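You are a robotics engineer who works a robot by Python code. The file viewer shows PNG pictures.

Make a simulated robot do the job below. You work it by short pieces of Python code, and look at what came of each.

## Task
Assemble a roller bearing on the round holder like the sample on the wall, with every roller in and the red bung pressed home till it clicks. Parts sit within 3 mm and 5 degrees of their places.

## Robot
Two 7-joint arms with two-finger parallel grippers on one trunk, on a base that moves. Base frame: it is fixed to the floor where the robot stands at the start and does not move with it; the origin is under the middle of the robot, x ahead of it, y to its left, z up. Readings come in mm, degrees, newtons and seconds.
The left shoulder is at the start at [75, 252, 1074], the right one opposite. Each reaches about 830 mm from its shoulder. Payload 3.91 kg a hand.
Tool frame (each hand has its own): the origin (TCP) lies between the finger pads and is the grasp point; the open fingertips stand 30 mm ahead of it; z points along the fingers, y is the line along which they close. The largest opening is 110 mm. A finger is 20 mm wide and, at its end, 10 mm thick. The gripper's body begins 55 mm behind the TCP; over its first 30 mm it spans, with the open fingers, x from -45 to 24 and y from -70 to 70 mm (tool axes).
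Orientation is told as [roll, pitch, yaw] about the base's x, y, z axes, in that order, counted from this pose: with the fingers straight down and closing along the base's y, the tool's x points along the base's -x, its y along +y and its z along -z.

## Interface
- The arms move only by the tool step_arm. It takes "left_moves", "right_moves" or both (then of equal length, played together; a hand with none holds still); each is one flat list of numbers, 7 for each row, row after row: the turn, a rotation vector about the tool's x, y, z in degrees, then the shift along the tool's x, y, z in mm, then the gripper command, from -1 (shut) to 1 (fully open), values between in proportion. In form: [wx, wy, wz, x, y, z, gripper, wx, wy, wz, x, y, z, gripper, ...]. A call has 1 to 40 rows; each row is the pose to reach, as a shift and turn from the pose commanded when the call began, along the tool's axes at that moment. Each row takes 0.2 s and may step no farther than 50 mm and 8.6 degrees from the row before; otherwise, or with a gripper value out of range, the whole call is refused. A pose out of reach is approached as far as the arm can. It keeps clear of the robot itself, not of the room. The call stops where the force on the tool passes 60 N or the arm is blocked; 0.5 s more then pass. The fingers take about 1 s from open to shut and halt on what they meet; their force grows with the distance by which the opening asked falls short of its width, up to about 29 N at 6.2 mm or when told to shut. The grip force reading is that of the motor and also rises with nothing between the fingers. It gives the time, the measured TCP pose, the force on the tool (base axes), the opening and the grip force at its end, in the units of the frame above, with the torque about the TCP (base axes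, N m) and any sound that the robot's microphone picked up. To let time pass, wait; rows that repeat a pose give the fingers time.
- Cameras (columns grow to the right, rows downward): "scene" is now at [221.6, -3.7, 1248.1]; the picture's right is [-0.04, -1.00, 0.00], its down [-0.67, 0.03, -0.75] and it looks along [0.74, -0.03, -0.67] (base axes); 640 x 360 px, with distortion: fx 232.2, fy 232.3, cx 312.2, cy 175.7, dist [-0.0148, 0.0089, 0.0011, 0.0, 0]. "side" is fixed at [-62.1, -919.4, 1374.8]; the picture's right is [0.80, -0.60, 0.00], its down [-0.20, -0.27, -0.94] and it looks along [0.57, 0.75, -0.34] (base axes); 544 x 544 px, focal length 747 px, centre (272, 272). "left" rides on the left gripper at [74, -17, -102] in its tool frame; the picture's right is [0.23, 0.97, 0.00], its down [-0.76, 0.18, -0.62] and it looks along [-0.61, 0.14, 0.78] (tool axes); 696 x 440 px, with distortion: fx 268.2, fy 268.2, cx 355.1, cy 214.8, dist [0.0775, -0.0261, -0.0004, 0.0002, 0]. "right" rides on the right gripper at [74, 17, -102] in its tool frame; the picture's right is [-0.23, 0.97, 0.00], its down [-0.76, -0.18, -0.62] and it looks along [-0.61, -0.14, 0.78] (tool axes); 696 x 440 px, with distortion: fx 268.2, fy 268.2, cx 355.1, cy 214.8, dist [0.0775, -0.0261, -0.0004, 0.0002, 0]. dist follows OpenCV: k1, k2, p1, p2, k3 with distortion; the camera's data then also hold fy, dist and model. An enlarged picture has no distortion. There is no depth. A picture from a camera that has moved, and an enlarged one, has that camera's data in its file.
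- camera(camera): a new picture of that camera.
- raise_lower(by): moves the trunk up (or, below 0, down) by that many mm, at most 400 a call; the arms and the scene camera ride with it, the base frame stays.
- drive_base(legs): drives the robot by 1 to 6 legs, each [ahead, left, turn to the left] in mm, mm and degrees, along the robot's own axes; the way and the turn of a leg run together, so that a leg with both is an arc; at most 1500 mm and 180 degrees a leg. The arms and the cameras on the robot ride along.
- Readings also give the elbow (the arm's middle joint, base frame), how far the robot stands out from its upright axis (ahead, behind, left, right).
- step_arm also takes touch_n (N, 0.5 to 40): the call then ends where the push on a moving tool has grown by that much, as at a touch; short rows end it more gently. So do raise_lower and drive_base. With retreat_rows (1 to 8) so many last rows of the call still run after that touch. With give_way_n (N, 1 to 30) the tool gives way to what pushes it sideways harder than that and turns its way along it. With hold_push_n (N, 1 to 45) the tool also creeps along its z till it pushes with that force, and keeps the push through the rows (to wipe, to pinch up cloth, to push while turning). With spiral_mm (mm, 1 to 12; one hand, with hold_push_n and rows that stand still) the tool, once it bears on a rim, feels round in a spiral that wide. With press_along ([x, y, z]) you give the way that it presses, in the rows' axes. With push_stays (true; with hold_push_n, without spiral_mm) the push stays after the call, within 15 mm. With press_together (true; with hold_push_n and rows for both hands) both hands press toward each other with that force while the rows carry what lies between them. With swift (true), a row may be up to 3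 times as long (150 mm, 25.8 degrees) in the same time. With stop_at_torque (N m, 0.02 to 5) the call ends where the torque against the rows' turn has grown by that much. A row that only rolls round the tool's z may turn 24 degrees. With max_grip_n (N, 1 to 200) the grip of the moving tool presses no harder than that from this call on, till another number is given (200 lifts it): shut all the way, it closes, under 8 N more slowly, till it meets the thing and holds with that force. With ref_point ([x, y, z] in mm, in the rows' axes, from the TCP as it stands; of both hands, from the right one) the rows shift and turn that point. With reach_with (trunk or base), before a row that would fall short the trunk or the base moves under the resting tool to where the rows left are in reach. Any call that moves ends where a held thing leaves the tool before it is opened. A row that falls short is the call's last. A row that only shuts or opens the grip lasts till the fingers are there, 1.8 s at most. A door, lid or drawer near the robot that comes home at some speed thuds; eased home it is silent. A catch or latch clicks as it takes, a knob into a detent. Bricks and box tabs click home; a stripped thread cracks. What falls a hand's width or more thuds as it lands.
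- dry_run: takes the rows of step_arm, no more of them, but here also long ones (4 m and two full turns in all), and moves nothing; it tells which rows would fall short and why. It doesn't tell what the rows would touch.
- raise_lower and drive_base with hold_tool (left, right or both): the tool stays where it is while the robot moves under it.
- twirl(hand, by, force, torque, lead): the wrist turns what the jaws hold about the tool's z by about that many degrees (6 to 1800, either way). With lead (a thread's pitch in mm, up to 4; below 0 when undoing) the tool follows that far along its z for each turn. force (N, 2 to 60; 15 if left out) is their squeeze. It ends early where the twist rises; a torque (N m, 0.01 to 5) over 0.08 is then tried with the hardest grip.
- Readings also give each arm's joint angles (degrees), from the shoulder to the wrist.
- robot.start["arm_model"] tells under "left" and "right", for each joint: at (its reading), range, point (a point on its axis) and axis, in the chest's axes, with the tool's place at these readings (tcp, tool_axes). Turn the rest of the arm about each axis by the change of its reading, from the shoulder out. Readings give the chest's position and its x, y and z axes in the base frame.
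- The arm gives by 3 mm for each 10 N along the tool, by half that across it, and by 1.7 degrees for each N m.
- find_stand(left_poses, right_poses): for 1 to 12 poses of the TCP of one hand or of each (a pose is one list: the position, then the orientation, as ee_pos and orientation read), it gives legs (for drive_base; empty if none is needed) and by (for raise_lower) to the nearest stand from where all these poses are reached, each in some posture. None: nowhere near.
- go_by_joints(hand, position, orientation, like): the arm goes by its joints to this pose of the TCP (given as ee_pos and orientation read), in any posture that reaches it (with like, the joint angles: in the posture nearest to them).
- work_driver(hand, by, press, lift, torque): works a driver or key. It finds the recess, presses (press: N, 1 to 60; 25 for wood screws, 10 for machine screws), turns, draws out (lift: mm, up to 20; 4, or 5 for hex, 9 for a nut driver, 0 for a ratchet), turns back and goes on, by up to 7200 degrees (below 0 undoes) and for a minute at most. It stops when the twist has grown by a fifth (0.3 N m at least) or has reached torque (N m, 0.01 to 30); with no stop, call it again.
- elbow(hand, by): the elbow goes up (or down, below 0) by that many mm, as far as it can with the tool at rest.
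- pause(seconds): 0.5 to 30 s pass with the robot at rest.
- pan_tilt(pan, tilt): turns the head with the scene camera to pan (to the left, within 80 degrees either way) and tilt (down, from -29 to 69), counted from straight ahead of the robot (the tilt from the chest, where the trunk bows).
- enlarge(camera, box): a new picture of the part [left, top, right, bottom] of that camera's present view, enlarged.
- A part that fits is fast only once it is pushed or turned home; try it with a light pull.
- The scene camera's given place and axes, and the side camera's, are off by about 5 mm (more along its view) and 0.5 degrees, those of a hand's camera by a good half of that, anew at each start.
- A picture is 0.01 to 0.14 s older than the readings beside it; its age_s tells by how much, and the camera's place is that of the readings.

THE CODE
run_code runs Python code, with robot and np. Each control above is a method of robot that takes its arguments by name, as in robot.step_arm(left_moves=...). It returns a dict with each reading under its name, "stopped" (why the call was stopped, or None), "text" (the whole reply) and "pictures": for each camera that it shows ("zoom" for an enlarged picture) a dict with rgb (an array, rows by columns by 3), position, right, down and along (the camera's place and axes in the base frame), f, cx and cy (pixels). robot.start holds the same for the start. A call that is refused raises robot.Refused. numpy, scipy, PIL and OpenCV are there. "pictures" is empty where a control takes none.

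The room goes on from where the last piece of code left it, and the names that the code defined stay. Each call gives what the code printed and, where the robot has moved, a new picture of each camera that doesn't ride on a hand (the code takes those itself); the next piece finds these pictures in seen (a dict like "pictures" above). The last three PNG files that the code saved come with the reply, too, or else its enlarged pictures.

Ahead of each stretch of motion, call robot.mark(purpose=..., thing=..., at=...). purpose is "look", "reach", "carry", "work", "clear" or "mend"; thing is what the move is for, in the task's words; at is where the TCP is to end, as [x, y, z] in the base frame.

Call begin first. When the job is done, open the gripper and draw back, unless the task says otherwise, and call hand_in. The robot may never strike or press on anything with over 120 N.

Request:
begin()

```text
The code runs in /workdir/runs/start0.
time_s: 0.0
left_ee_pos: [518.1, 184.3, 1166.7]
left_orientation: [0.0, 0.1, 0.1]
left_wrist_force: [0.7, -0.2, 0.3]
left_ft_torque: [0.0, 0.0, -0.05]
left_gripper_width: 110.1
left_finger_force: 0.0
left_joint angles: [148.6, 30.5, -81.4, 79.8, -69.2, 115.2, -124.2]
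left_elbow: [344.3, 392.4, 1213.3]
right_ee_pos: [402.3, -156.5, 1140.3]
right_orientation: [0.0, 0.0, 0.1]
right_wrist_force: [-0.4, -0.2, 0.0]
right_ft_torque: [0.01, 0.01, 0.04]
right_gripper_width: 110.0
right_finger_force: 0.0
right_joint angles: [142.1, 35.3, -68.1, 107.7, -61.2, 115.2, -97.7]
right_elbow: [338.8, -420.5, 1187.8]
trunk travel left (down, up): [-338.0, 176.0]
robot x, y, heading: [0.9, 0.1, 0.1]
stands out: [570.0, 309.0, 468.0, 494.0]
chest position: [56.8, 0.3, 1084.8]
chest axes: [[0.8527, 0.0, -0.5224], [0.0, 1.0, 0.0], [0.5224, 0.0, 0.8527]]
head pan, tilt: [-2.4, 41.8]
at 0 s; pictures: scene, side
```

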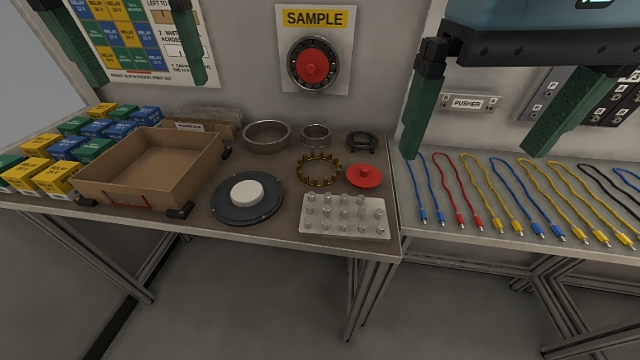

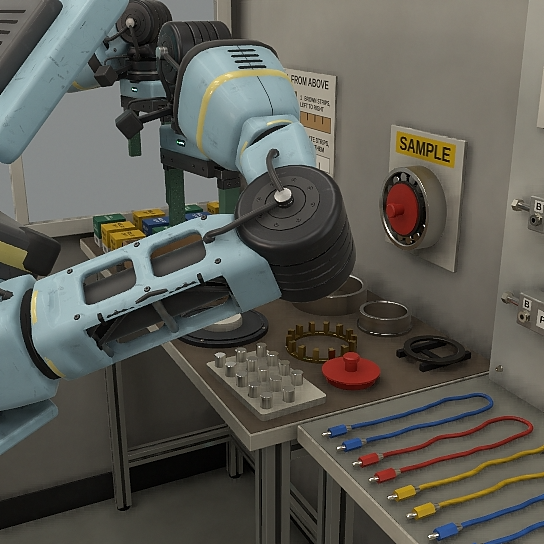

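```python
from PIL import Image
import cv2, json
def save(p,name):
    Image.fromarray(p['rgb'] if isinstance(p,dict) else p).save(name)
print(robot.start.keys())
print(robot.start['arm_model'])
r=robot.enlarge(camera='scene',box=[270,0,360,100]); print(r['text']); z=r['pictures']['zoom']; print({k:v for k,v in z.items() if k!='rgb'}, z['rgb'].shape); save(z,'a.png')
r=robot.enlarge(camera='scene',box=[200,105,400,250]); save(r['pictures']['zoom'],'b.png')
r=robot.enlarge(camera='side',box=[370,120,480,280]); save(r['pictures']['zoom'],'c.png')
```

```text
dict_keys(['stopped', 'text', 'time_s', 'left_ee_pos', 'left_orientation', 'left_wrist_force', 'left_ft_torque', 'left_gripper_width', 'left_finger_force', 'left_joint angles', 'left_elbow', 'right_ee_pos', 'right_orientation', 'right_wrist_force', 'right_ft_torque', 'right_gripper_width', 'right_finger_force', 'right_joint angles', 'right_elbow', 'trunk travel left (down, up)', 'robot x, y, heading', 'stands out', 'chest position', 'chest axes', 'head pan, tilt', 'pictures', 'arm_model'])
{'left': {'at': [148.58, 30.51, -81.4, 79.77, -69.16, 115.16, -124.17], 'range': [[-66.0, 170.0], [-23.0, 147.0], [-147.0, 147.0], [2.0, 144.0], [-164.0, 164.0], [-115.0, 115.0], [-172.0, 172.0]], 'point': [[20.0, 182.0, 0.0], [20.0, 252.0, 0.0], [64.8, 302.7, 73.4], [173.5, 395.4, 259.9], [206.9, 341.4, 340.7], [251.1, 185.1, 472.0], [279.8, 185.1, 425.1]], 'axis': [[0.0, -1.0, 0.0], [-0.8533, 0.0, 0.5214], [-0.4492, -0.5077, -0.7352], [0.8833, -0.1289, -0.4507], [-0.2117, 0.7482, -0.6288], [0.7051, 0.5624, 0.4318], [-0.5225, 0.0005, 0.8526]], 'slides': [False, False, False, False, False, False, False], 'tcp': [350.4, 185.0, 310.0], 'tool_axes': [[-0.8526, -0.0009, -0.5225], [-0.0005, 1.0, -0.0009], [0.5225, -0.0005, -0.8526]]}, 'right':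 {'at': [142.08, 35.33, -68.07, 107.72, -61.17, 115.16, -97.7], 'range': [[-66.0, 170.0], [-23.0, 147.0], [-147.0, 147.0], [2.0, 144.0], [-164.0, 164.0], [-115.0, 115.0], [-172.0, 172.0]], 'point': [[20.0, -182.0, 0.0], [20.0, -252.0, 0.0], [70.1, -309.7, 64.2], [187.9, -421.8, 233.7], [190.9, -343.2, 300.0], [166.0, -155.9, 388.9], [194.8, -155.9, 342.1]], 'axis': [[0.0, -1.0, 0.0], [0.7888, 0.0, -0.6146], [0.5014, -0.5783, 0.6435], [-0.8645, -0.3046, 0.3998], [-0.1191, 0.8969, 0.4259], [-0.8447, 0.1339, -0.5182], [0.523, 0.0001, -0.8524]], 'slides': [False, False, False, False, False, False, False], 'tcp': [265.4, -155.8, 227.0], 'tool_axes': [[-0.8524, 0.0, -0.523], [0.0, 1.0, 0.0001], [0.523, 0.0001, -0.8524]]}}
3.54 times; it has an f, cx and cy of its own
{'position': array([ 221.6,   -3.7, 1248.1]), 'right': array([-0.0423, -0.9991,  0.    ]), 'down': array([-0.6659,  0.0282, -0.7455]), 'along': array([ 0.7448, -0.0315, -0.6665]), 'f': 822.3, 'cx': 309.9, 'cy': 626.9, 'age_s': 0.043} (358, 640, 3)
at 0 s; pictures: a.png, b.png, c.png
```

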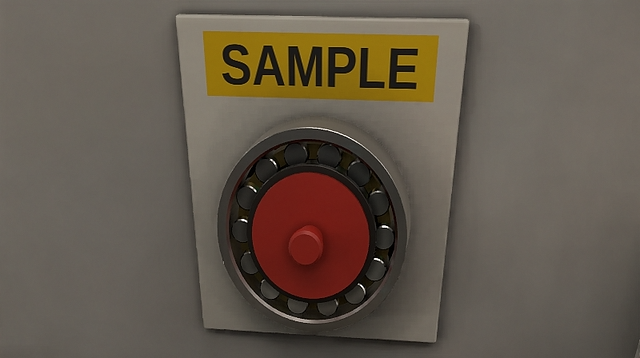

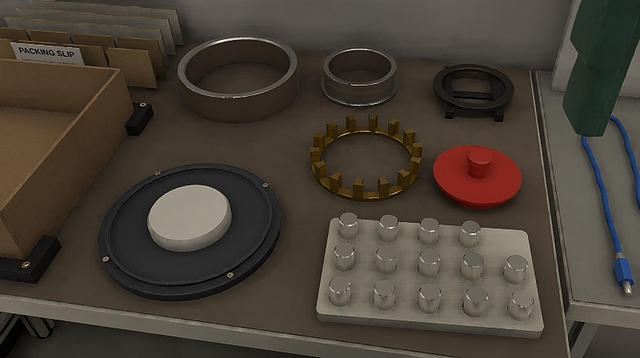

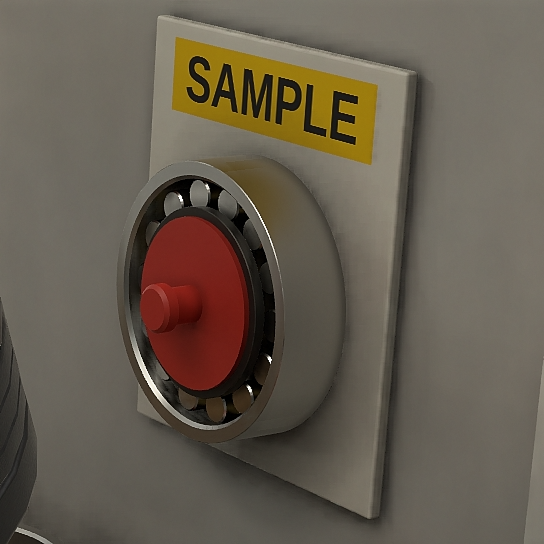

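```python
Z={}
def zoom(cam,box,name):
    r=robot.enlarge(camera=cam,box=box); z=r['pictures']['zoom']; Z[name]=z; save(z,name+'.png'); print(name,r['text'],{k:v for k,v in z.items() if k in('f','cx','cy')}, z['rgb'].shape); return z
zoom('side',[380,315,480,385],'s_black')
zoom('side',[290,260,420,350],'s_rings')
zoom('side',[280,310,390,400],'s_cage')
```

```text
s_black 5.44 times; it has an f, cx and cy of its own {'f': 4065.4, 'cx': -587.5, 'cy': -152.3} (544, 544, 3)
s_rings 4.18 times; it has an f, cx and cy of its own {'f': 3127.2, 'cx': -75.3, 'cy': 133.9} (544, 544, 3)
s_cage 4.95 times; it has an f, cx and cy of its own {'f': 3695.8, 'cx': -39.6, 'cy': -138.5} (544, 544, 3)
at 0 s; pictures: s_black.png, s_rings.png, s_cage.png
```

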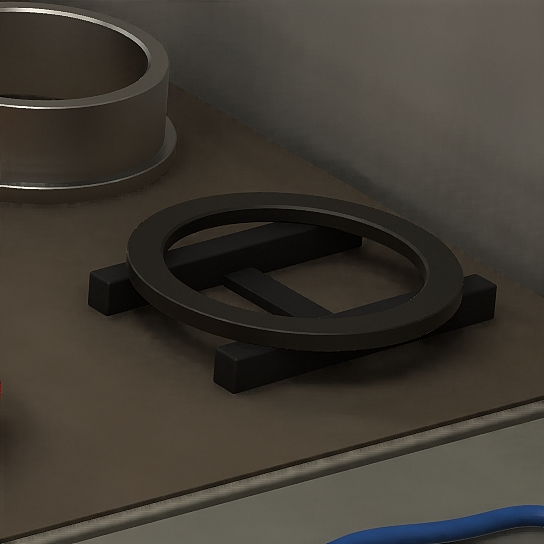

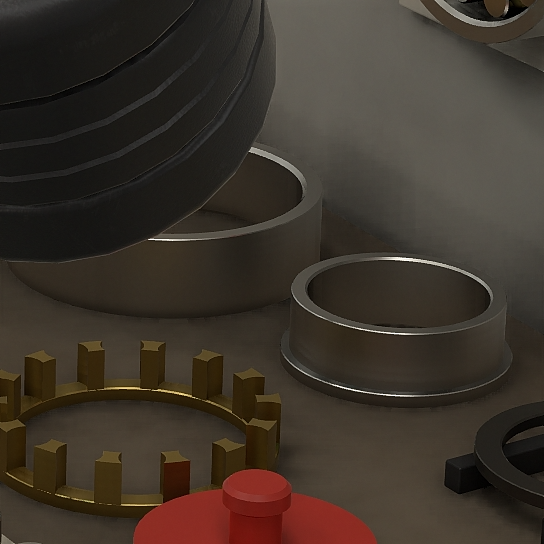

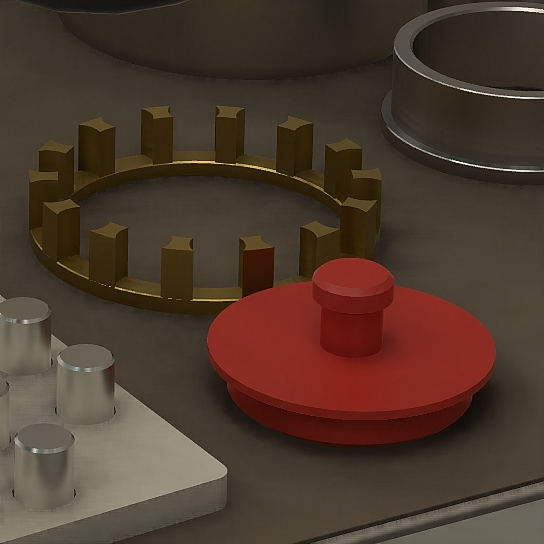

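```python
zoom('scene',[290,115,396,175],'c_black')
zoom('scene',[288,143,394,203],'c_cage')
zoom('scene',[260,32,366,92],'c_sample')
```

```text
c_black 5.95 times; it has an f, cx and cy of its own {'f': 1380.7, 'cx': 136.2, 'cy': 362.3} (358, 640, 3)
c_cage 5.97 times; it has an f, cx and cy of its own {'f': 1386.5, 'cx': 147.4, 'cy': 195.5} (358, 640, 3)
c_sample 5.90 times; it has an f, cx and cy of its own {'f': 1369.4, 'cx': 315.3, 'cy': 852.9} (358, 640, 3)
at 0 s; pictures: c_black.png, c_cage.png, c_sample.png
```

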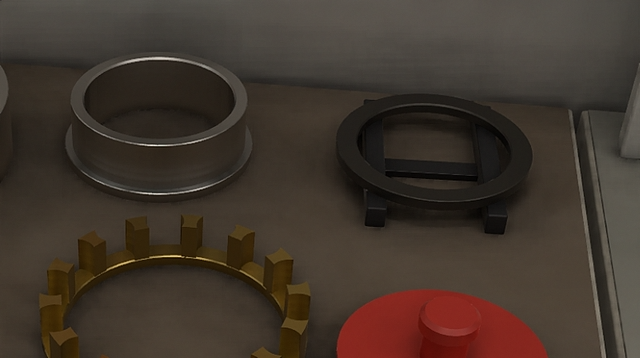

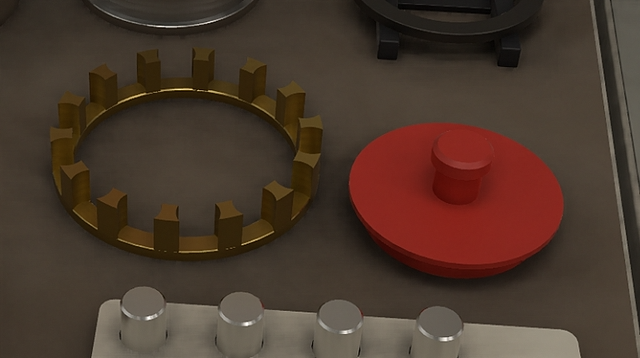

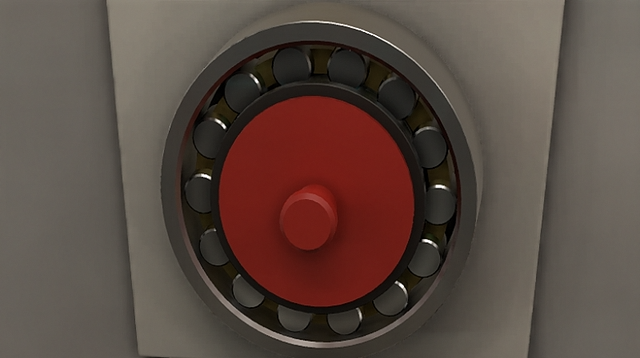

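```python
zoom('scene',[196,168,302,228],'c_holder')
zoom('scene',[292,186,398,246],'c_tray')
zoom('scene',[230,108,336,168],'c_rings')
```

```text
c_holder 5.96 times; it has an f, cx and cy of its own {'f': 1384.6, 'cx': 697.7, 'cy': 46.1} (358, 640, 3)
c_tray 5.96 times; it has an f, cx and cy of its own {'f': 1384.6, 'cx': 123.8, 'cy': -61.2} (358, 640, 3)
c_rings 5.95 times; it has an f, cx and cy of its own {'f': 1380.7, 'cx': 494.1, 'cy': 403.9} (358, 640, 3)
at 0 s; pictures: c_holder.png, c_tray.png, c_rings.png
```

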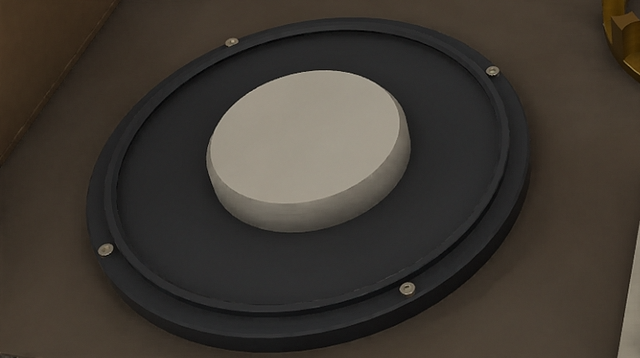

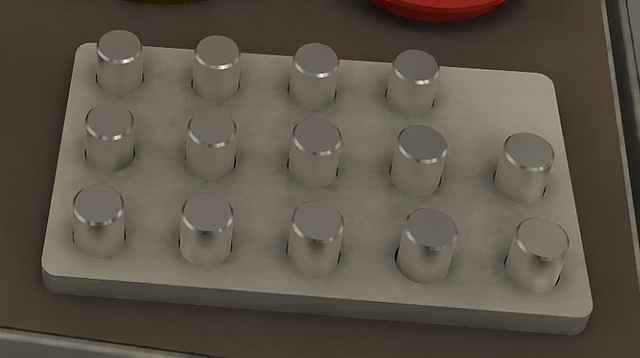

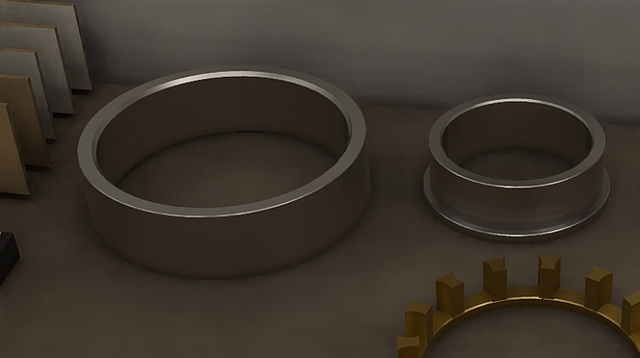

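```python
def cam(c,name):
    r=robot.camera(camera=c); z=r['pictures'][c]; Z[name]=z; save(z,name+'.png'); return z
z=cam('left','l0'); print({k:v for k,v in z.items() if k!='rgb'})
z=cam('right','r0'); print({k:v for k,v in z.items() if k!='rgb'})
zoom('side',[170,290,330,430],'s_tray')
```

```text
{'position': array([ 444.4,  167. , 1268.3]), 'right': array([-0.2279,  0.9736, -0.001 ]), 'down': array([0.761 , 0.1788, 0.6236]), 'along': array([ 0.6073,  0.1414, -0.7818]), 'f': 268.2, 'cx': 355.1, 'cy': 214.8, 'fy': 268.2, 'dist': array([ 0.0775, -0.0261, -0.0004,  0.0002,  0.    ]), 'model': 'radial', 'age_s': 0.037}
{'position': array([ 328.4, -137.7, 1241.1]), 'right': array([0.2273, 0.9738, 0.    ]), 'down': array([ 0.7612, -0.1777,  0.6236]), 'along': array([ 0.6074, -0.1418, -0.7817]), 'f': 268.2, 'cx': 355.1, 'cy': 214.8, 'fy': 268.2, 'dist': array([ 0.0775, -0.0261, -0.0004,  0.0002,  0.    ]), 'model': 'radial', 'age_s': 0.02}
s_tray 3.40 times; it has an f, cx and cy of its own {'f': 2540.9, 'cx': 346.8, 'cy': -27.2} (544, 544, 3)
at 0 s; pictures: l0.png, r0.png, s_tray.png
```

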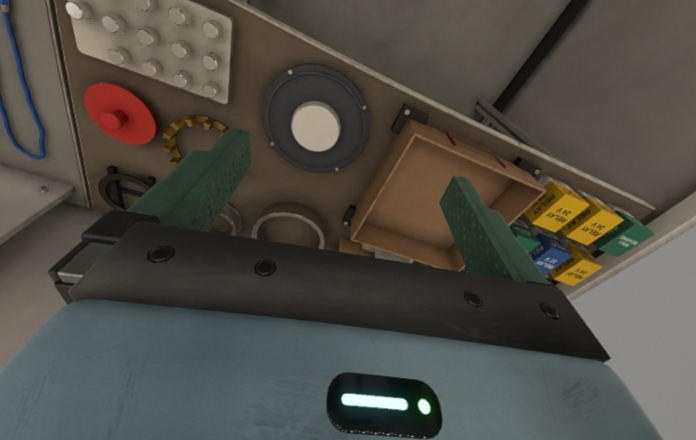

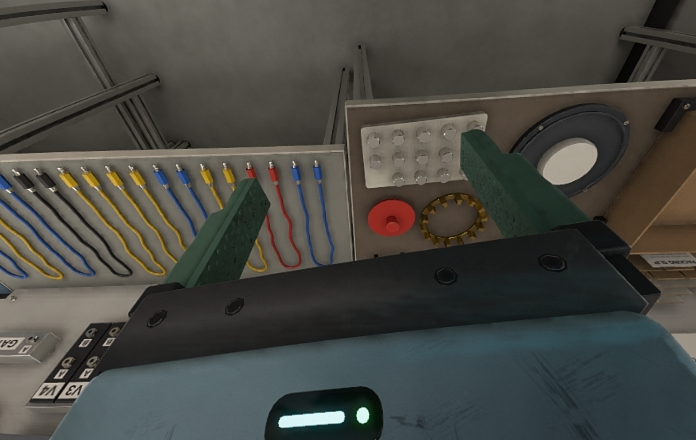

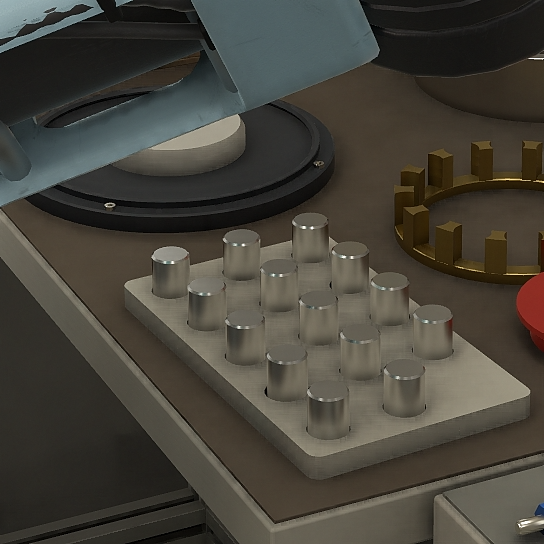

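```python
zoom('left',[60,0,240,114],'l_tray')
zoom('left',[225,60,405,174],'l_holder')
zoom('right',[355,105,495,195],'r_tray')
```

```text
l_tray 4.00 times; it has an f, cx and cy of its own {'f': 1071.8, 'cx': 1127.1, 'cy': 821.6} (441, 696, 3)
l_holder 3.92 times; it has an f, cx and cy of its own {'f': 1051.0, 'cx': 501.1, 'cy': 594.9} (441, 696, 3)
r_tray 4.95 times; it has an f, cx and cy of its own {'f': 1327.1, 'cx': 8.5, 'cy': 536.4} (441, 696, 3)
at 0 s; pictures: l_tray.png, l_holder.png, r_tray.png
```

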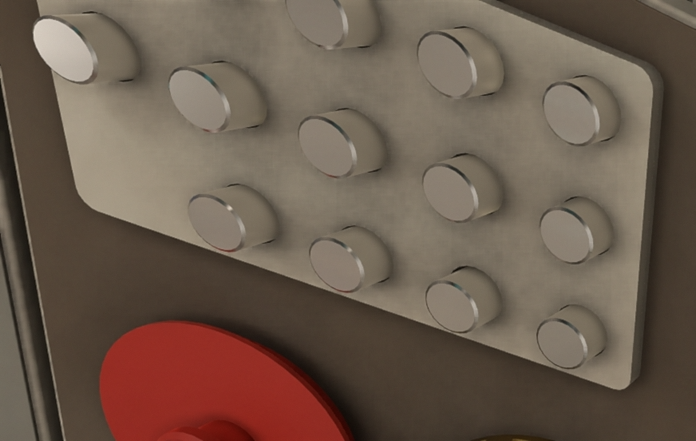

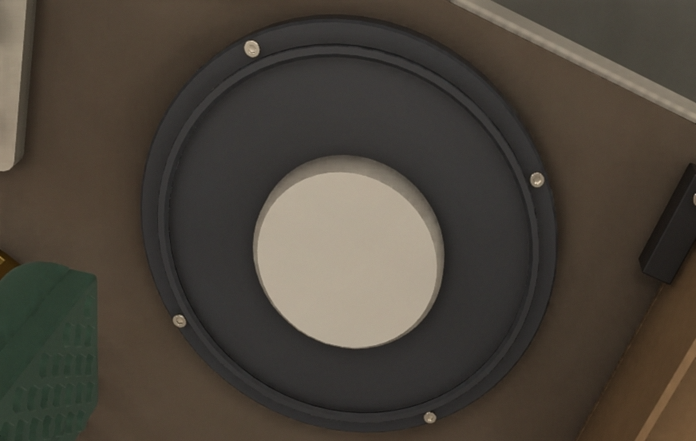

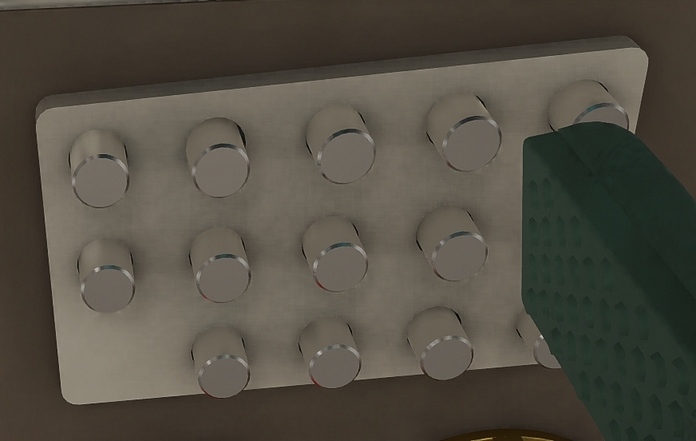

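```python
zoom('left',[70,75,250,215],'l_bung')
zoom('right',[360,175,490,257],'r_cage')
zoom('right',[490,98,650,200],'r_holder')
```

```text
l_bung 3.23 times; it has an f, cx and cy of its own {'f': 866.5, 'cx': 951.4, 'cy': 439.4} (441, 696, 3)
r_cage 5.38 times; it has an f, cx and cy of its own {'f': 1443.9, 'cx': -22.1, 'cy': 213.8} (441, 696, 3)
r_holder 4.42 times; it has an f, cx and cy of its own {'f': 1185.8, 'cx': -560.6, 'cy': 502.1} (441, 696, 3)
at 0 s; pictures: l_bung.png, r_cage.png, r_holder.png
```

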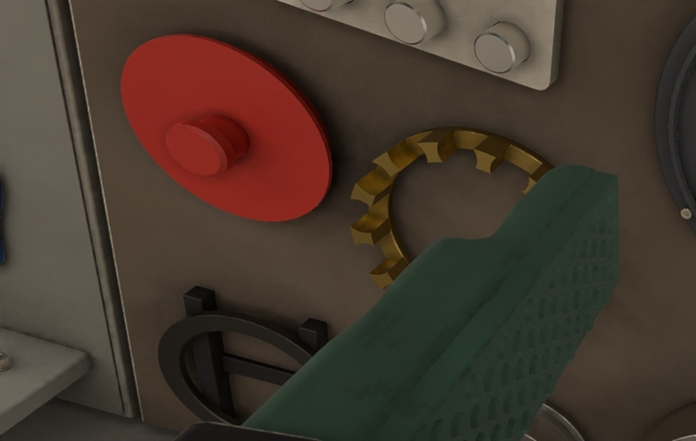

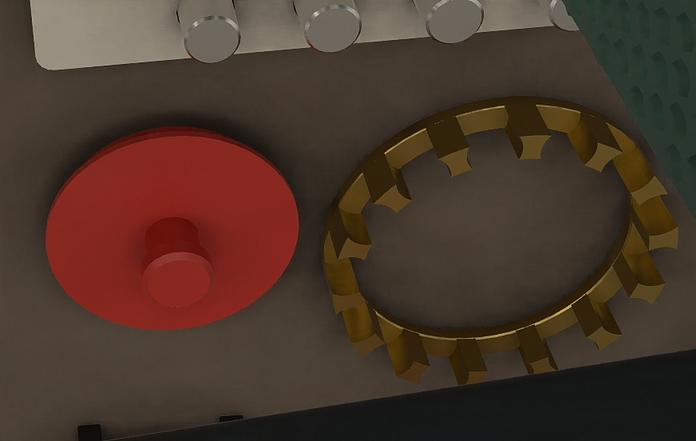

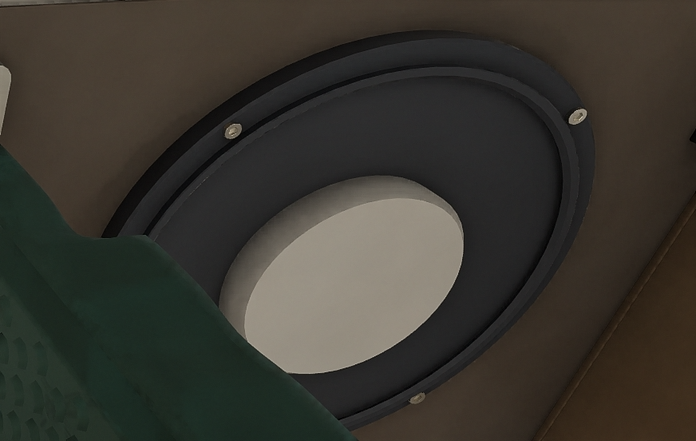

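```python
from scipy.optimize import least_squares
from scipy.spatial.transform import Rotation as Rot
def camR(z):
    M=np.array([z['right'],z['down'],z['along']],float); U,S,Vt=np.linalg.svd(M); return U@Vt
CORR={k:np.zeros(6) for k in 'cslr'}   # in camera axes: shift(3, mm), rot(3, deg)
def campose(name,corr=None):
    z=Z[name]; c=(corr or CORR)[name[0]]
    R=camR(z); p=np.array(z['position'],float)+R.T@c[:3]
    R=Rot.from_rotvec(np.radians(c[3:])).as_matrix()@R
    return p,R
def proj(name,P,corr=None):
    z=Z[name]; p,R=campose(name,corr); q=(np.atleast_2d(P)-p)@R.T
    x=q[:,0]/q[:,2]; y=q[:,1]/q[:,2]
    if 'dist' in z:
        k1,k2,p1,p2,k3=z['dist']; r2=x*x+y*y; g=1+k1*r2+k2*r2**2+k3*r2**3
        x,y=x*g+2*p1*x*y+p2*(r2+2*x*x), y*g+p1*(r2+2*y*y)+2*p2*x*y
    return np.stack([z['f']*x+z['cx'],z.get('fy',z['f'])*y+z['cy']],1)
def ray(name,uv,corr=None):
    z=Z[name]; p,R=campose(name,corr)
    uv=np.array(uv,float)
    if 'dist' in z:
        K=np.array([[z['f'],0,z['cx']],[0,z['fy'],z['cy']],[0,0,1]])
        x,y=cv2.undistortPoints(uv.reshape(1,1,2),K,np.array(z['dist'])).ravel()
    else: x=(uv[0]-z['cx'])/z['f']; y=(uv[1]-z['cy'])/z['f']
    d=R.T@np.array([x,y,1.]); return p,d/np.linalg.norm(d)
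def onz(name,uv,h):
    p,d=ray(name,uv); return p+d*(h-p[2])/d[2]
def tri(obs):
    A=np.zeros((3,3)); b=np.zeros(3)
    for n,uv in obs:
        p,d=ray(n,uv); M=np.eye(3)-np.outer(d,d); A+=M; b+=M@p
    return np.linalg.solve(A,b)
OB={}
def add(name,d):
    for k,v in d.items(): OB.setdefault(k,[]).append((name,v))
add('c_tray',{'20':(120,44),'21':(217,50),'22':(316,58),'23':(415,65),'10':(109,119),'11':(212,127),'12':(317,135),'13':(422,142),'14':(528,150),'00':(98,202),'01':(207,211),'02':(318,219),'03':(431,227),'04':(543,237)})
add('s_tray',{'00':(170,255),'01':(207,286),'02':(244,319),'03':(286,354),'04':(328,391),'10':(241,237),'11':(279,267),'12':(318,298),'13':(360,333),'14':(404,368),'20':(310,220),'21':(350,249),'22':(389,281),'23':(433,313)})
add('r_tray',{'04':(100,182),'03':(220,172),'02':(346,157),'01':(472,145),'14':(107,290),'13':(223,279),'12':(341,268),'11':(459,257),'23':(224,377),'22':(334,367),'21':(446,358)})
add('l_tray',{'00':(571,113),'01':(445,64),'10':(567,234),'11':(449,192),'12':(327,146),'13':(199,98),'14':(63,49),'20':(562,343),'21':(451,304),'22':(336,263),'23':(216,221)})
add('c_holder',{'A':(232,42),'B':(492,71),'C':(407,289),'D':(105,249)})
add('l_holder',{'C':(251,48),'D':(537,180),'A':(430,417),'B':(179,321)})
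add('r_holder',{'C':(233,131),'D':(577,117),'A':(417,398)})
add('s_tray',{'C':(110,205),'B':(318,163)})
add('s_cage',{'K':(353,273)}); add('c_cage',{'K':(462,146)}); add('r_cage',{'K':(177,283)}); add('l_bung',{'K':(193,149)})
keys=list(OB)
P0=np.array([tri(OB[k]) for k in keys])
def res(x):
    corr={k:x[6*i:6*i+6] for i,k in enumerate('cslr')}
    P=x[24:].reshape(-1,3); r=[]
    for k,p in zip(keys,P):
        for n,uv in OB[k]: r+=list((proj(n,p,corr)[0]-uv)/1.0)
    for k in 'cs': r+=list(corr[k]/np.array([3,3,5,.3,.3,.3]))
    for k in 'lr': r+=list(corr[k]/np.array([1.7,1.7,3,.17,.17,.17]))
    return np.array(r)
s=least_squares(res,np.r_[np.zeros(24),P0.ravel()])
np.set_printoptions(precision=2,suppress=True,linewidth=160)
print(s.x[:24].reshape(4,6), np.sqrt(np.mean(s.fun[:-24]**2)))
for k,p,q in zip(keys,P0,s.x[24:].reshape(-1,3)): print(k,p,q)
```

```text
[[-3.07  1.35  8.61  0.37  0.42  0.3 ]
 [-1.19 -0.65  0.33 -0.13  0.22 -0.2 ]
 [ 0.39 -0.14 -1.35 -0.01  0.01 -0.01]
 [-1.48  0.78 -0.26  0.16  0.11 -0.09]] 0.4457142670300635
20 [600.5  -15.46 849.01] [596.01 -10.96 852.13]
21 [594.13 -51.22 849.91] [591.4  -48.57 852.13]
22 [588.74 -88.91 849.76] [586.27 -85.92 851.91]
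23 [ 584.02 -126.53  849.78] [ 581.63 -123.2   851.93]
10 [562.71 -10.27 848.59] [558.41  -5.97 852.09]
11 [556.4  -46.11 849.61] [553.91 -43.55 852.  ]
12 [551.19 -83.85 849.96] [548.97 -80.92 852.17]
13 [ 546.42 -121.8   849.58] [ 544.33 -118.55  851.81]
14 [ 541.48 -159.63  849.87] [ 539.58 -156.08  852.06]
00 [525.12  -5.45 848.21] [521.16  -1.37 852.06]
01 [518.77 -41.44 849.43] [516.42 -39.   852.16]
02 [513.18 -79.98 850.65] [511.57 -76.44 852.04]
03 [ 508.62 -118.43  850.76] [ 507.38 -114.56  851.87]
04 [ 503.27 -155.71  850.65] [ 502.26 -151.5   851.59]
A [681.18 185.69 842.13] [685.17 189.03 834.91]
B [668.92  70.07 831.54] [663.24  73.49 834.81]
C [550.33  94.19 832.06] [547.4   95.4  834.86]
D [567.84 208.58 840.6 ] [569.56 211.24 835.09]
K [ 672.26 -151.96  862.45] [ 669.54 -148.41  864.09]
at 0 s; pictures: none, as the robot has not moved
```

```python
for i,k in enumerate('cslr'): CORR[k]=s.x[6*i:6*i+6].copy()
PT=dict(zip(keys,s.x[24:].reshape(-1,3)))
from scipy.ndimage import map_coordinates, gaussian_filter
def circ(c,r,a):
    a=np.radians(a); return np.stack([c[0]+r*np.cos(a),c[1]+r*np.sin(a),np.full(len(a),c[2])],1)
def fit_pts(obs,z0,fixz=False,fixc=None):
    # obs: list of (name, [uv...]); fit horizontal circle
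    pts=np.array([onz(n,uv,z0) for n,L in obs for uv in L])
    c0=pts.mean(0); r0=np.linalg.norm(pts-c0,axis=1).mean()
    def f(x):
        h=z0 if fixz else x[2]; c=x[:2] if fixc is None else fixc
        return [np.linalg.norm(onz(n,uv,h)[:2]-c)-x[3] for n,L in obs for uv in L]+[1e-3*(x[2]-z0)]
    s=least_squares(f,[c0[0],c0[1],z0,r0]); return s.x, np.abs(s.fun).max()
def overlay(name,circles,out,scale=2,pts=None):
    im=cv2.resize(Z[name]['rgb'],None,fx=scale,fy=scale,interpolation=cv2.INTER_CUBIC)
    im=(255*(im/255.)**0.7).astype(np.uint8)
    for c in circles:
        uv=proj(name,circ(c[:3],c[3],np.arange(0,360,4)))
        for u,v in uv: cv2.circle(im,(int(round((u+.5)*scale-.5)),int(round((v+.5)*scale-.5))),1,(0,255,0),-1)
    if pts is not None:
        for u,v in proj(name,np.array(pts)): cv2.drawMarker(im,(int(round((u+.5)*scale-.5)),int(round((v+.5)*scale-.5))),(0,255,255),cv2.MARKER_CROSS,8,1)
    save(im,out)
print('inner top outer',fit_pts([('c_black',[(70,103),(158,53),(247,100),(160,146)]),('s_rings',[(291,290),(400,253),(507,297),(400,335)])],850))
print('inner top inner',fit_pts([('c_black',[(84,101),(158,59),(234,100),(160,138)]),('s_rings',[(307,291),(400,259),(492,296),(400,327)])],850))
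print('outer top outer',fit_pts([('c_rings',[(78,155),(240,66),(366,125),(200,217)]),('s_rings',[(322,190),(160,240),(260,145),(260,229)])],850))
print('outer top inner',fit_pts([('c_rings',[(96,153),(240,76),(350,126),(200,207)]),('s_rings',[(304,190),(180,233),(250,153),(260,220)])],850))
print('black top outer',fit_pts([('c_black',[(336,140),(430,94),(532,152),(440,201)]),('s_black',[(127,250),(280,192),(463,277),(310,334)])],840))
print('black top inner',fit_pts([('c_black',[(357,141),(430,104),(511,150),(437,188)]),('s_black',[(163,252),(280,205),(428,272),(310,317)])],840))
print('boss top',fit_pts([('c_holder',[(211,152),(325,70),(399,118),(290,203)]),('l_holder',[(258,255),(340,172),(438,265),(355,348)]),('r_holder',[(245,322),(395,198),(463,245),(305,373)])],845))
print('bung top',fit_pts([('c_cage',[(349,185),(450,123),(563,203),(465,264)]),('s_cage',[(207,343),(495,352),(350,413)]),('r_cage',[(46,242),(299,227),(165,330),(180,136)])],845))
print('holder outer top',fit_pts([('l_holder',[(143,210),(555,240),(360,431)]),('c_holder',[(87,220),(350,17),(528,150),(260,338)])],835,True))
print('lip inner top',fit_pts([('l_holder',[(169,225),(531,240),(345,54),(355,412)])],837,True))
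print('lip outer top',fit_pts([('l_holder',[(160,225),(539,240),(345,46),(355,421)])],837,True))
```

```text
inner top outer (array([860.98, -33.29, 854.91,  46.76]), np.float64(1.3486408386601667))
inner top inner (array([860.88, -33.58, 855.26,  39.55]), np.float64(1.1005974216079792))
outer top outer (array([857.88, 119.33, 861.9 ,  73.76]), np.float64(1.6441707158785874))
outer top inner (array([857.18, 118.87, 861.53,  64.23]), np.float64(2.8285390013192995))
black top outer (array([ 832.57, -176.15,  840.55,   50.62]), np.float64(1.182299045722253))
black top inner (array([ 832.66, -176.25,  840.82,   39.85]), np.float64(1.0071381625958935))
boss top (array([616.75, 142.66, 846.45,  36.73]), np.float64(0.5399111912108623))
bung top (array([ 670.14, -148.36,  838.98,   45.75]), np.float64(0.7346848843727471))
holder outer top (array([614.23, 141.94, 835.  ,  86.29]), np.float64(1.3851072569448917))
lip inner top (array([615.15, 142.87, 837.  ,  75.04]), np.float64(0.11199266427738053))
lip outer top (array([616.18, 142.89, 837.  ,  78.69]), np.float64(0.17625596799805976))
at 0 s; pictures: none, as the robot has not moved
```

```python
def edge_pts(name,c,angs,w=4,pol=0,thr=1.5,ch=None):
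    im=Z[name]['rgb'].astype(float)
    P=circ(c[:3],c[3],angs); uv=proj(name,P); t=proj(name,circ(c[:3],c[3],angs+0.5))-uv
    t/=np.linalg.norm(t,axis=1)[:,None]; n=np.stack([t[:,1],-t[:,0]],1)
    o=proj(name,circ(c[:3],c[3]+.5,angs))-uv; n*=np.sign((n*o).sum(1))[:,None]
    ss=np.arange(-w-1,w+1.01,.25); out=[]
    g=gaussian_filter(im,(0.7,0.7,0))
    if ch is not None: g=(g@np.array(ch,float))[...,None]
    H,W=im.shape[:2]
    for p,nn,tt in zip(uv,n,t):
        if not(w+2<p[0]<W-w-2 and w+2<p[1]<H-w-2): continue
        prof=0
        for k in(-1,0,1):
            q=p+ss[:,None]*nn+k*tt
            prof=prof+np.stack([map_coordinates(g[...,j],[q[:,1],q[:,0]],order=1) for j in range(g.shape[2])],1)/3
        d=(prof[4:]-prof[:-4]); sm=ss[2:-2]
        m=np.linalg.norm(d,axis=1)/np.sqrt(g.shape[2]) if pol==0 else pol*d.mean(1)
        i=np.argmax(m)
        if m[i]<thr or i==0 or i==len(m)-1: continue
        lo=i;hi=i
        while lo>0 and m[lo-1]>.7*m[i]: lo-=1
        while hi<len(m)-1 and m[hi+1]>.7*m[i]: hi+=1
        ww=m[lo:hi+1]-.7*m[i]
        out.append(p+nn*(sm[lo:hi+1]@ww/ww.sum()))
    return np.array(out).reshape(-1,2)
def pxdist(name,c,pts,corr=None):
    a=np.arange(0,360,1.0); uv=proj(name,circ(c[:3],c[3],a),corr)
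    D=((pts[:,None]-uv[None])**2).sum(2); i=D.argmin(1)
    t=uv[(i+1)%360]-uv[i-1]; t/=np.linalg.norm(t,axis=1)[:,None]
    d=pts-uv[i]; return d[:,0]*t[:,1]-d[:,1]*t[:,0]
EDG={}
def fit_edge(key,c,views,free=(0,1,2,3),ws=(4,2.5,2)):
    c=np.array(c,float); free=list(free)
    for w in ws:
        E=[(v[0],edge_pts(v[0],c,np.array(v[1],float),w,v[2] if len(v)>2 else 0,ch=v[3] if len(v)>3 else None)) for v in views]
        E=[e for e in E if len(e[1])]
        def f(x):
            cc=c.copy(); cc[free]=x; return np.concatenate([pxdist(n,cc,p) for n,p in E])
        s=least_squares(f,c[free],loss='cauchy',f_scale=.5,x_scale=1,diff_step=None); c[free]=s.x
    EDG[key]=(c,E)
    print(key,c,'n',[len(p) for n,p in E],'med',np.median(np.abs(s.fun)).round(2)); return c
ALL=np.arange(0,360,3)
C={}
C['in_o']=fit_edge('in_o',[860.98,-33.29,854.91,46.76],[('c_black',ALL),('c_rings',ALL),('s_rings',ALL)])
C['in_i']=fit_edge('in_i',[860.88,-33.58,855.26,39.55],[('c_black',ALL),('c_rings',ALL),('s_rings',ALL)])
C['out_o']=fit_edge('out_o',[857.88,119.33,861.9,73.76],[('c_rings',ALL),('s_rings',np.arange(230,400,3))])
C['out_i']=fit_edge('out_i',[857.88,119.33,861.9,65],[('c_rings',ALL),('s_rings',np.arange(230,400,3))])
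C['bl_o']=fit_edge('bl_o',[832.57,-176.15,840.55,50.62],[('c_black',ALL),('s_black',ALL)])
C['bl_i']=fit_edge('bl_i',[832.57,-176.15,840.55,39.85],[('c_black',ALL),('s_black',ALL)])
C['boss']=fit_edge('boss',[616.75,142.66,846.45,36.73],[('c_holder',ALL,-1),('l_holder',np.arange(120,300,3),-1),('r_holder',ALL,-1),('s_tray',np.arange(200,330,3),-1)])
C['bung']=fit_edge('bung',[670.14,-148.36,838.98,45.75],[('c_cage',ALL),('s_cage',ALL),('r_cage',ALL),('l_bung',ALL)])
overlay('c_black',[C[k] for k in('in_o','in_i','bl_o','bl_i','bung')],'a.png')
overlay('s_rings',[C[k] for k in('in_o','in_i','out_o','out_i','bung')],'b.png')
overlay('c_rings',[C[k] for k in('in_o','in_i','out_o','out_i')],'c.png')
```

```text
in_o [861.96 -33.46 855.33  46.89] n [120, 119, 82] med 0.31
in_i [861.31 -33.48 855.21  39.7 ] n [120, 120, 98] med 0.23
out_o [858.99 120.03 862.22  74.45] n [119, 40] med 0.39
out_i [859.19 119.96 860.78  64.97] n [114, 35] med 0.17
bl_o [ 833.27 -176.04  840.67   50.79] n [118, 68] med 0.42
bl_i [ 833.69 -176.21  840.09   39.74] n [117, 75] med 0.25
boss [616.3  142.29 846.97  36.68] n [117, 60, 115, 40] med 0.24
bung [ 669.8  -148.26  839.46   45.63] n [118, 112, 119, 120] med 0.63
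at 0 s; pictures: a.png, b.png, c.png
```

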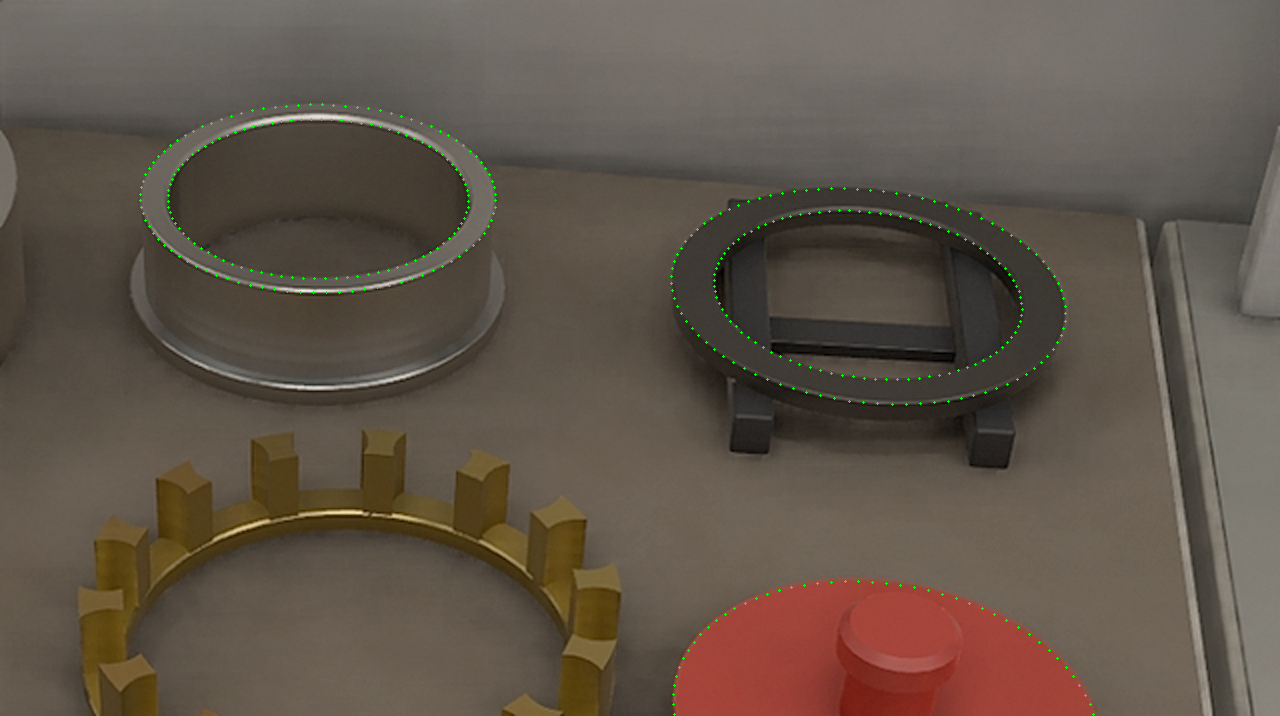

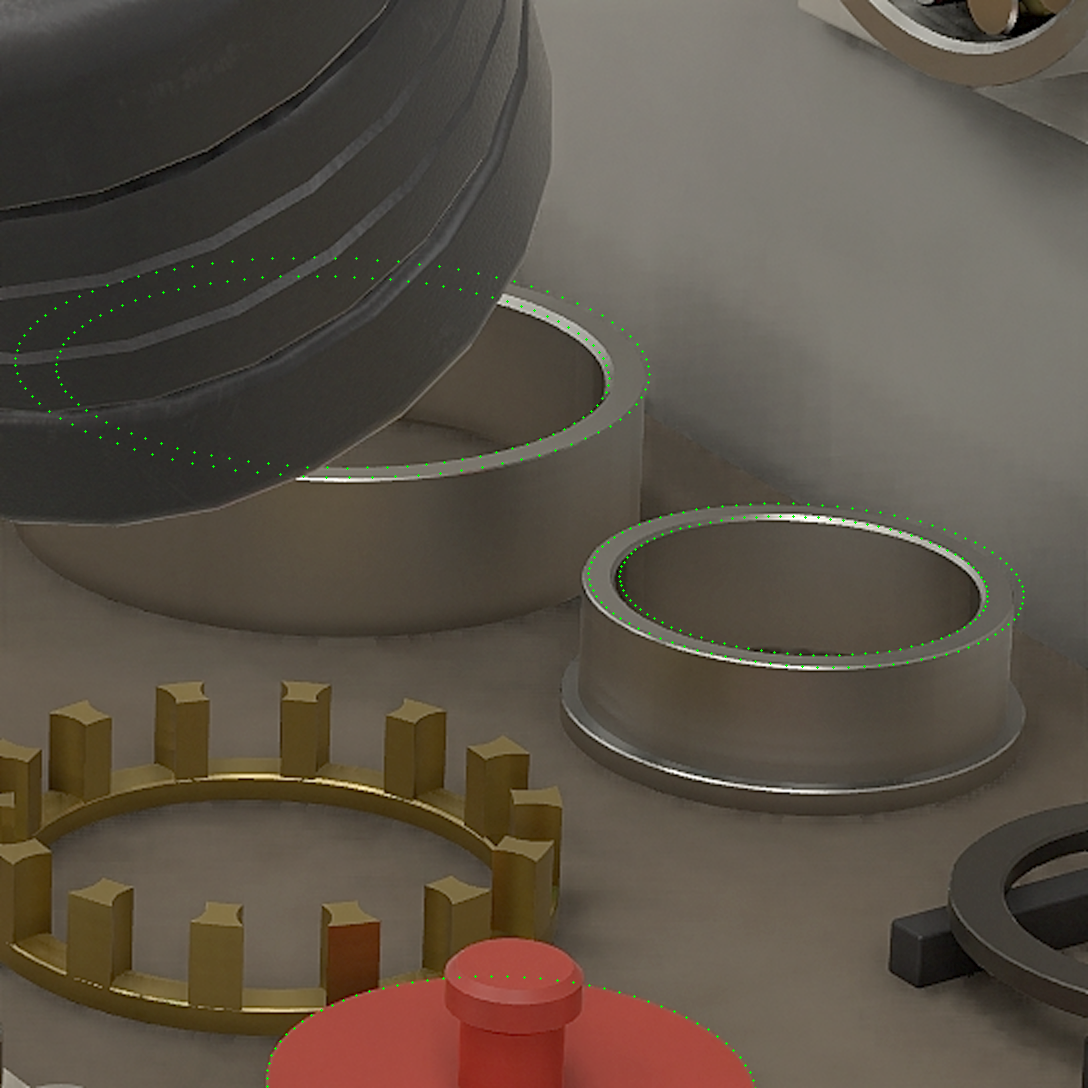

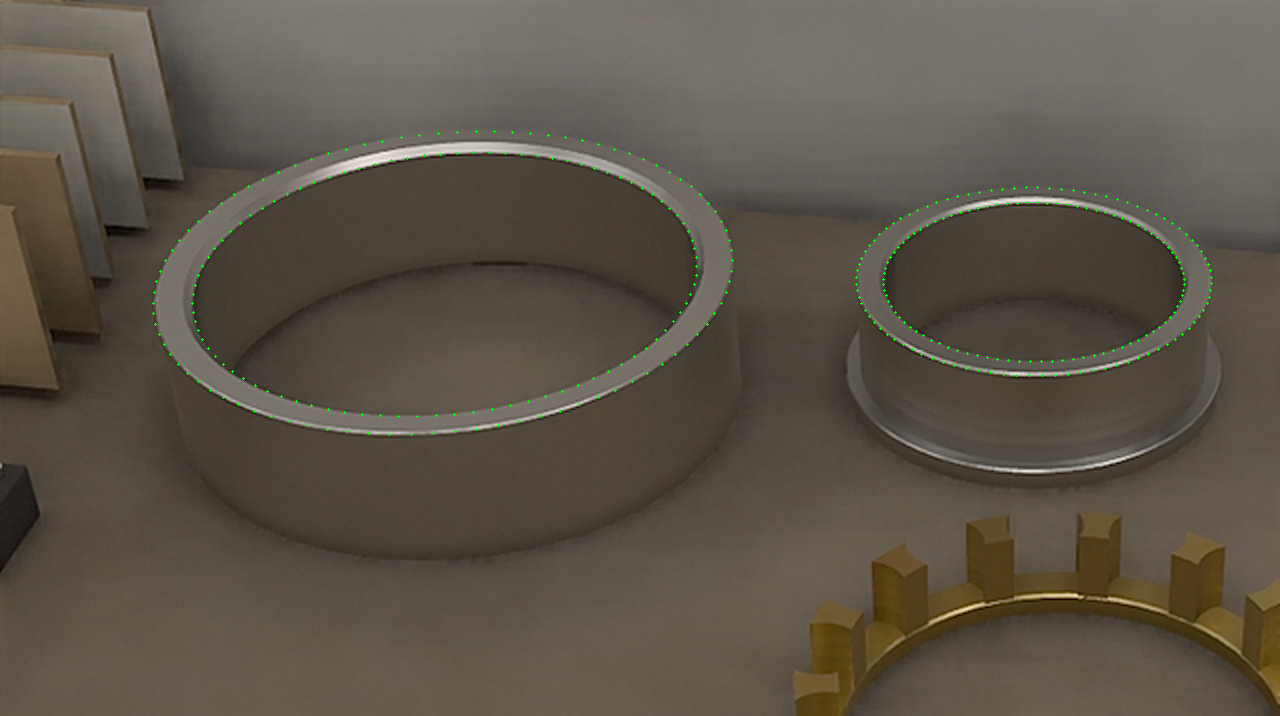

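```python
# cage post tops: c_cage picture
cp=[(203,52),(253,64),(291,88),(311,122),(307,158),(278,189),(229,208),(167,211),(112,196),(74,169),(62,133),(72,98),(104,72),(149,54)]
W=np.array([onz('c_cage',p,845) for p in cp]); print(W, W.mean(0))
for n in ('s_cage','r_cage','l_bung'): print(n, proj(n,W).round(0).tolist())
zoom('scene',[262,0,368,100],'c_plate'); zoom('side',[370,120,480,280],'s_plate')
print(robot.camera(camera='right')['text'])
im=cv2.resize(Z['s_cage']['rgb'][80:340,10:400],None,fx=3,fy=3,interpolation=cv2.INTER_CUBIC); save((255*(im/255.)**0.7).astype(np.uint8),'a.png')
```

```text
[[766.39 -45.19 845.  ]
 [755.98 -68.35 845.  ]
 [736.82 -84.36 845.  ]
 [711.54 -90.64 845.  ]
 [686.69 -85.87 845.  ]
 [666.82 -71.05 845.  ]
 [655.57 -49.17 845.  ]
 [654.61 -22.96 845.  ]
 [664.81   0.02 845.  ]
 [682.87  16.29 845.  ]
 [707.63  21.81 845.  ]
 [732.83  17.51 845.  ]
 [752.15   2.54 845.  ]
 [765.68 -19.19 845.  ]] [710.03 -34.18 845.  ]
s_cage [[354.0, 147.0], [378.0, 176.0], [369.0, 206.0], [326.0, 231.0], [261.0, 246.0], [186.0, 246.0], [118.0, 233.0], [67.0, 207.0], [49.0, 178.0], [61.0, 150.0], [105.0, 127.0], [167.0, 114.0], [235.0, 114.0], [303.0, 124.0]]
r_cage [[472.0, 386.0], [410.0, 378.0], [365.0, 350.0], [343.0, 305.0], [351.0, 253.0], [390.0, 203.0], [453.0, 167.0], [531.0, 150.0], [600.0, 161.0], [647.0, 193.0], [659.0, 244.0], [643.0, 297.0], [600.0, 340.0], [540.0, 374.0]]
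l_bung [[464.0, 341.0], [419.0, 318.0], [383.0, 282.0], [362.0, 238.0], [363.0, 196.0], [387.0, 166.0], [430.0, 154.0], [486.0, 164.0], [535.0, 193.0], [569.0, 232.0], [582.0, 275.0], [575.0, 313.0], [549.0, 336.0], [511.0, 349.0]]
c_plate 3.54 times; it has an f, cx and cy of its own {'f': 822.3, 'cx': 310.0, 'cy': 626.9} (358, 640, 3)
s_plate 3.40 times; it has an f, cx and cy of its own {'f': 2540.9, 'cx': -248.2, 'cy': 516.8} (544, 544, 3)
taken
at 0 s; pictures: c_plate.png, s_plate.png, a.png
```

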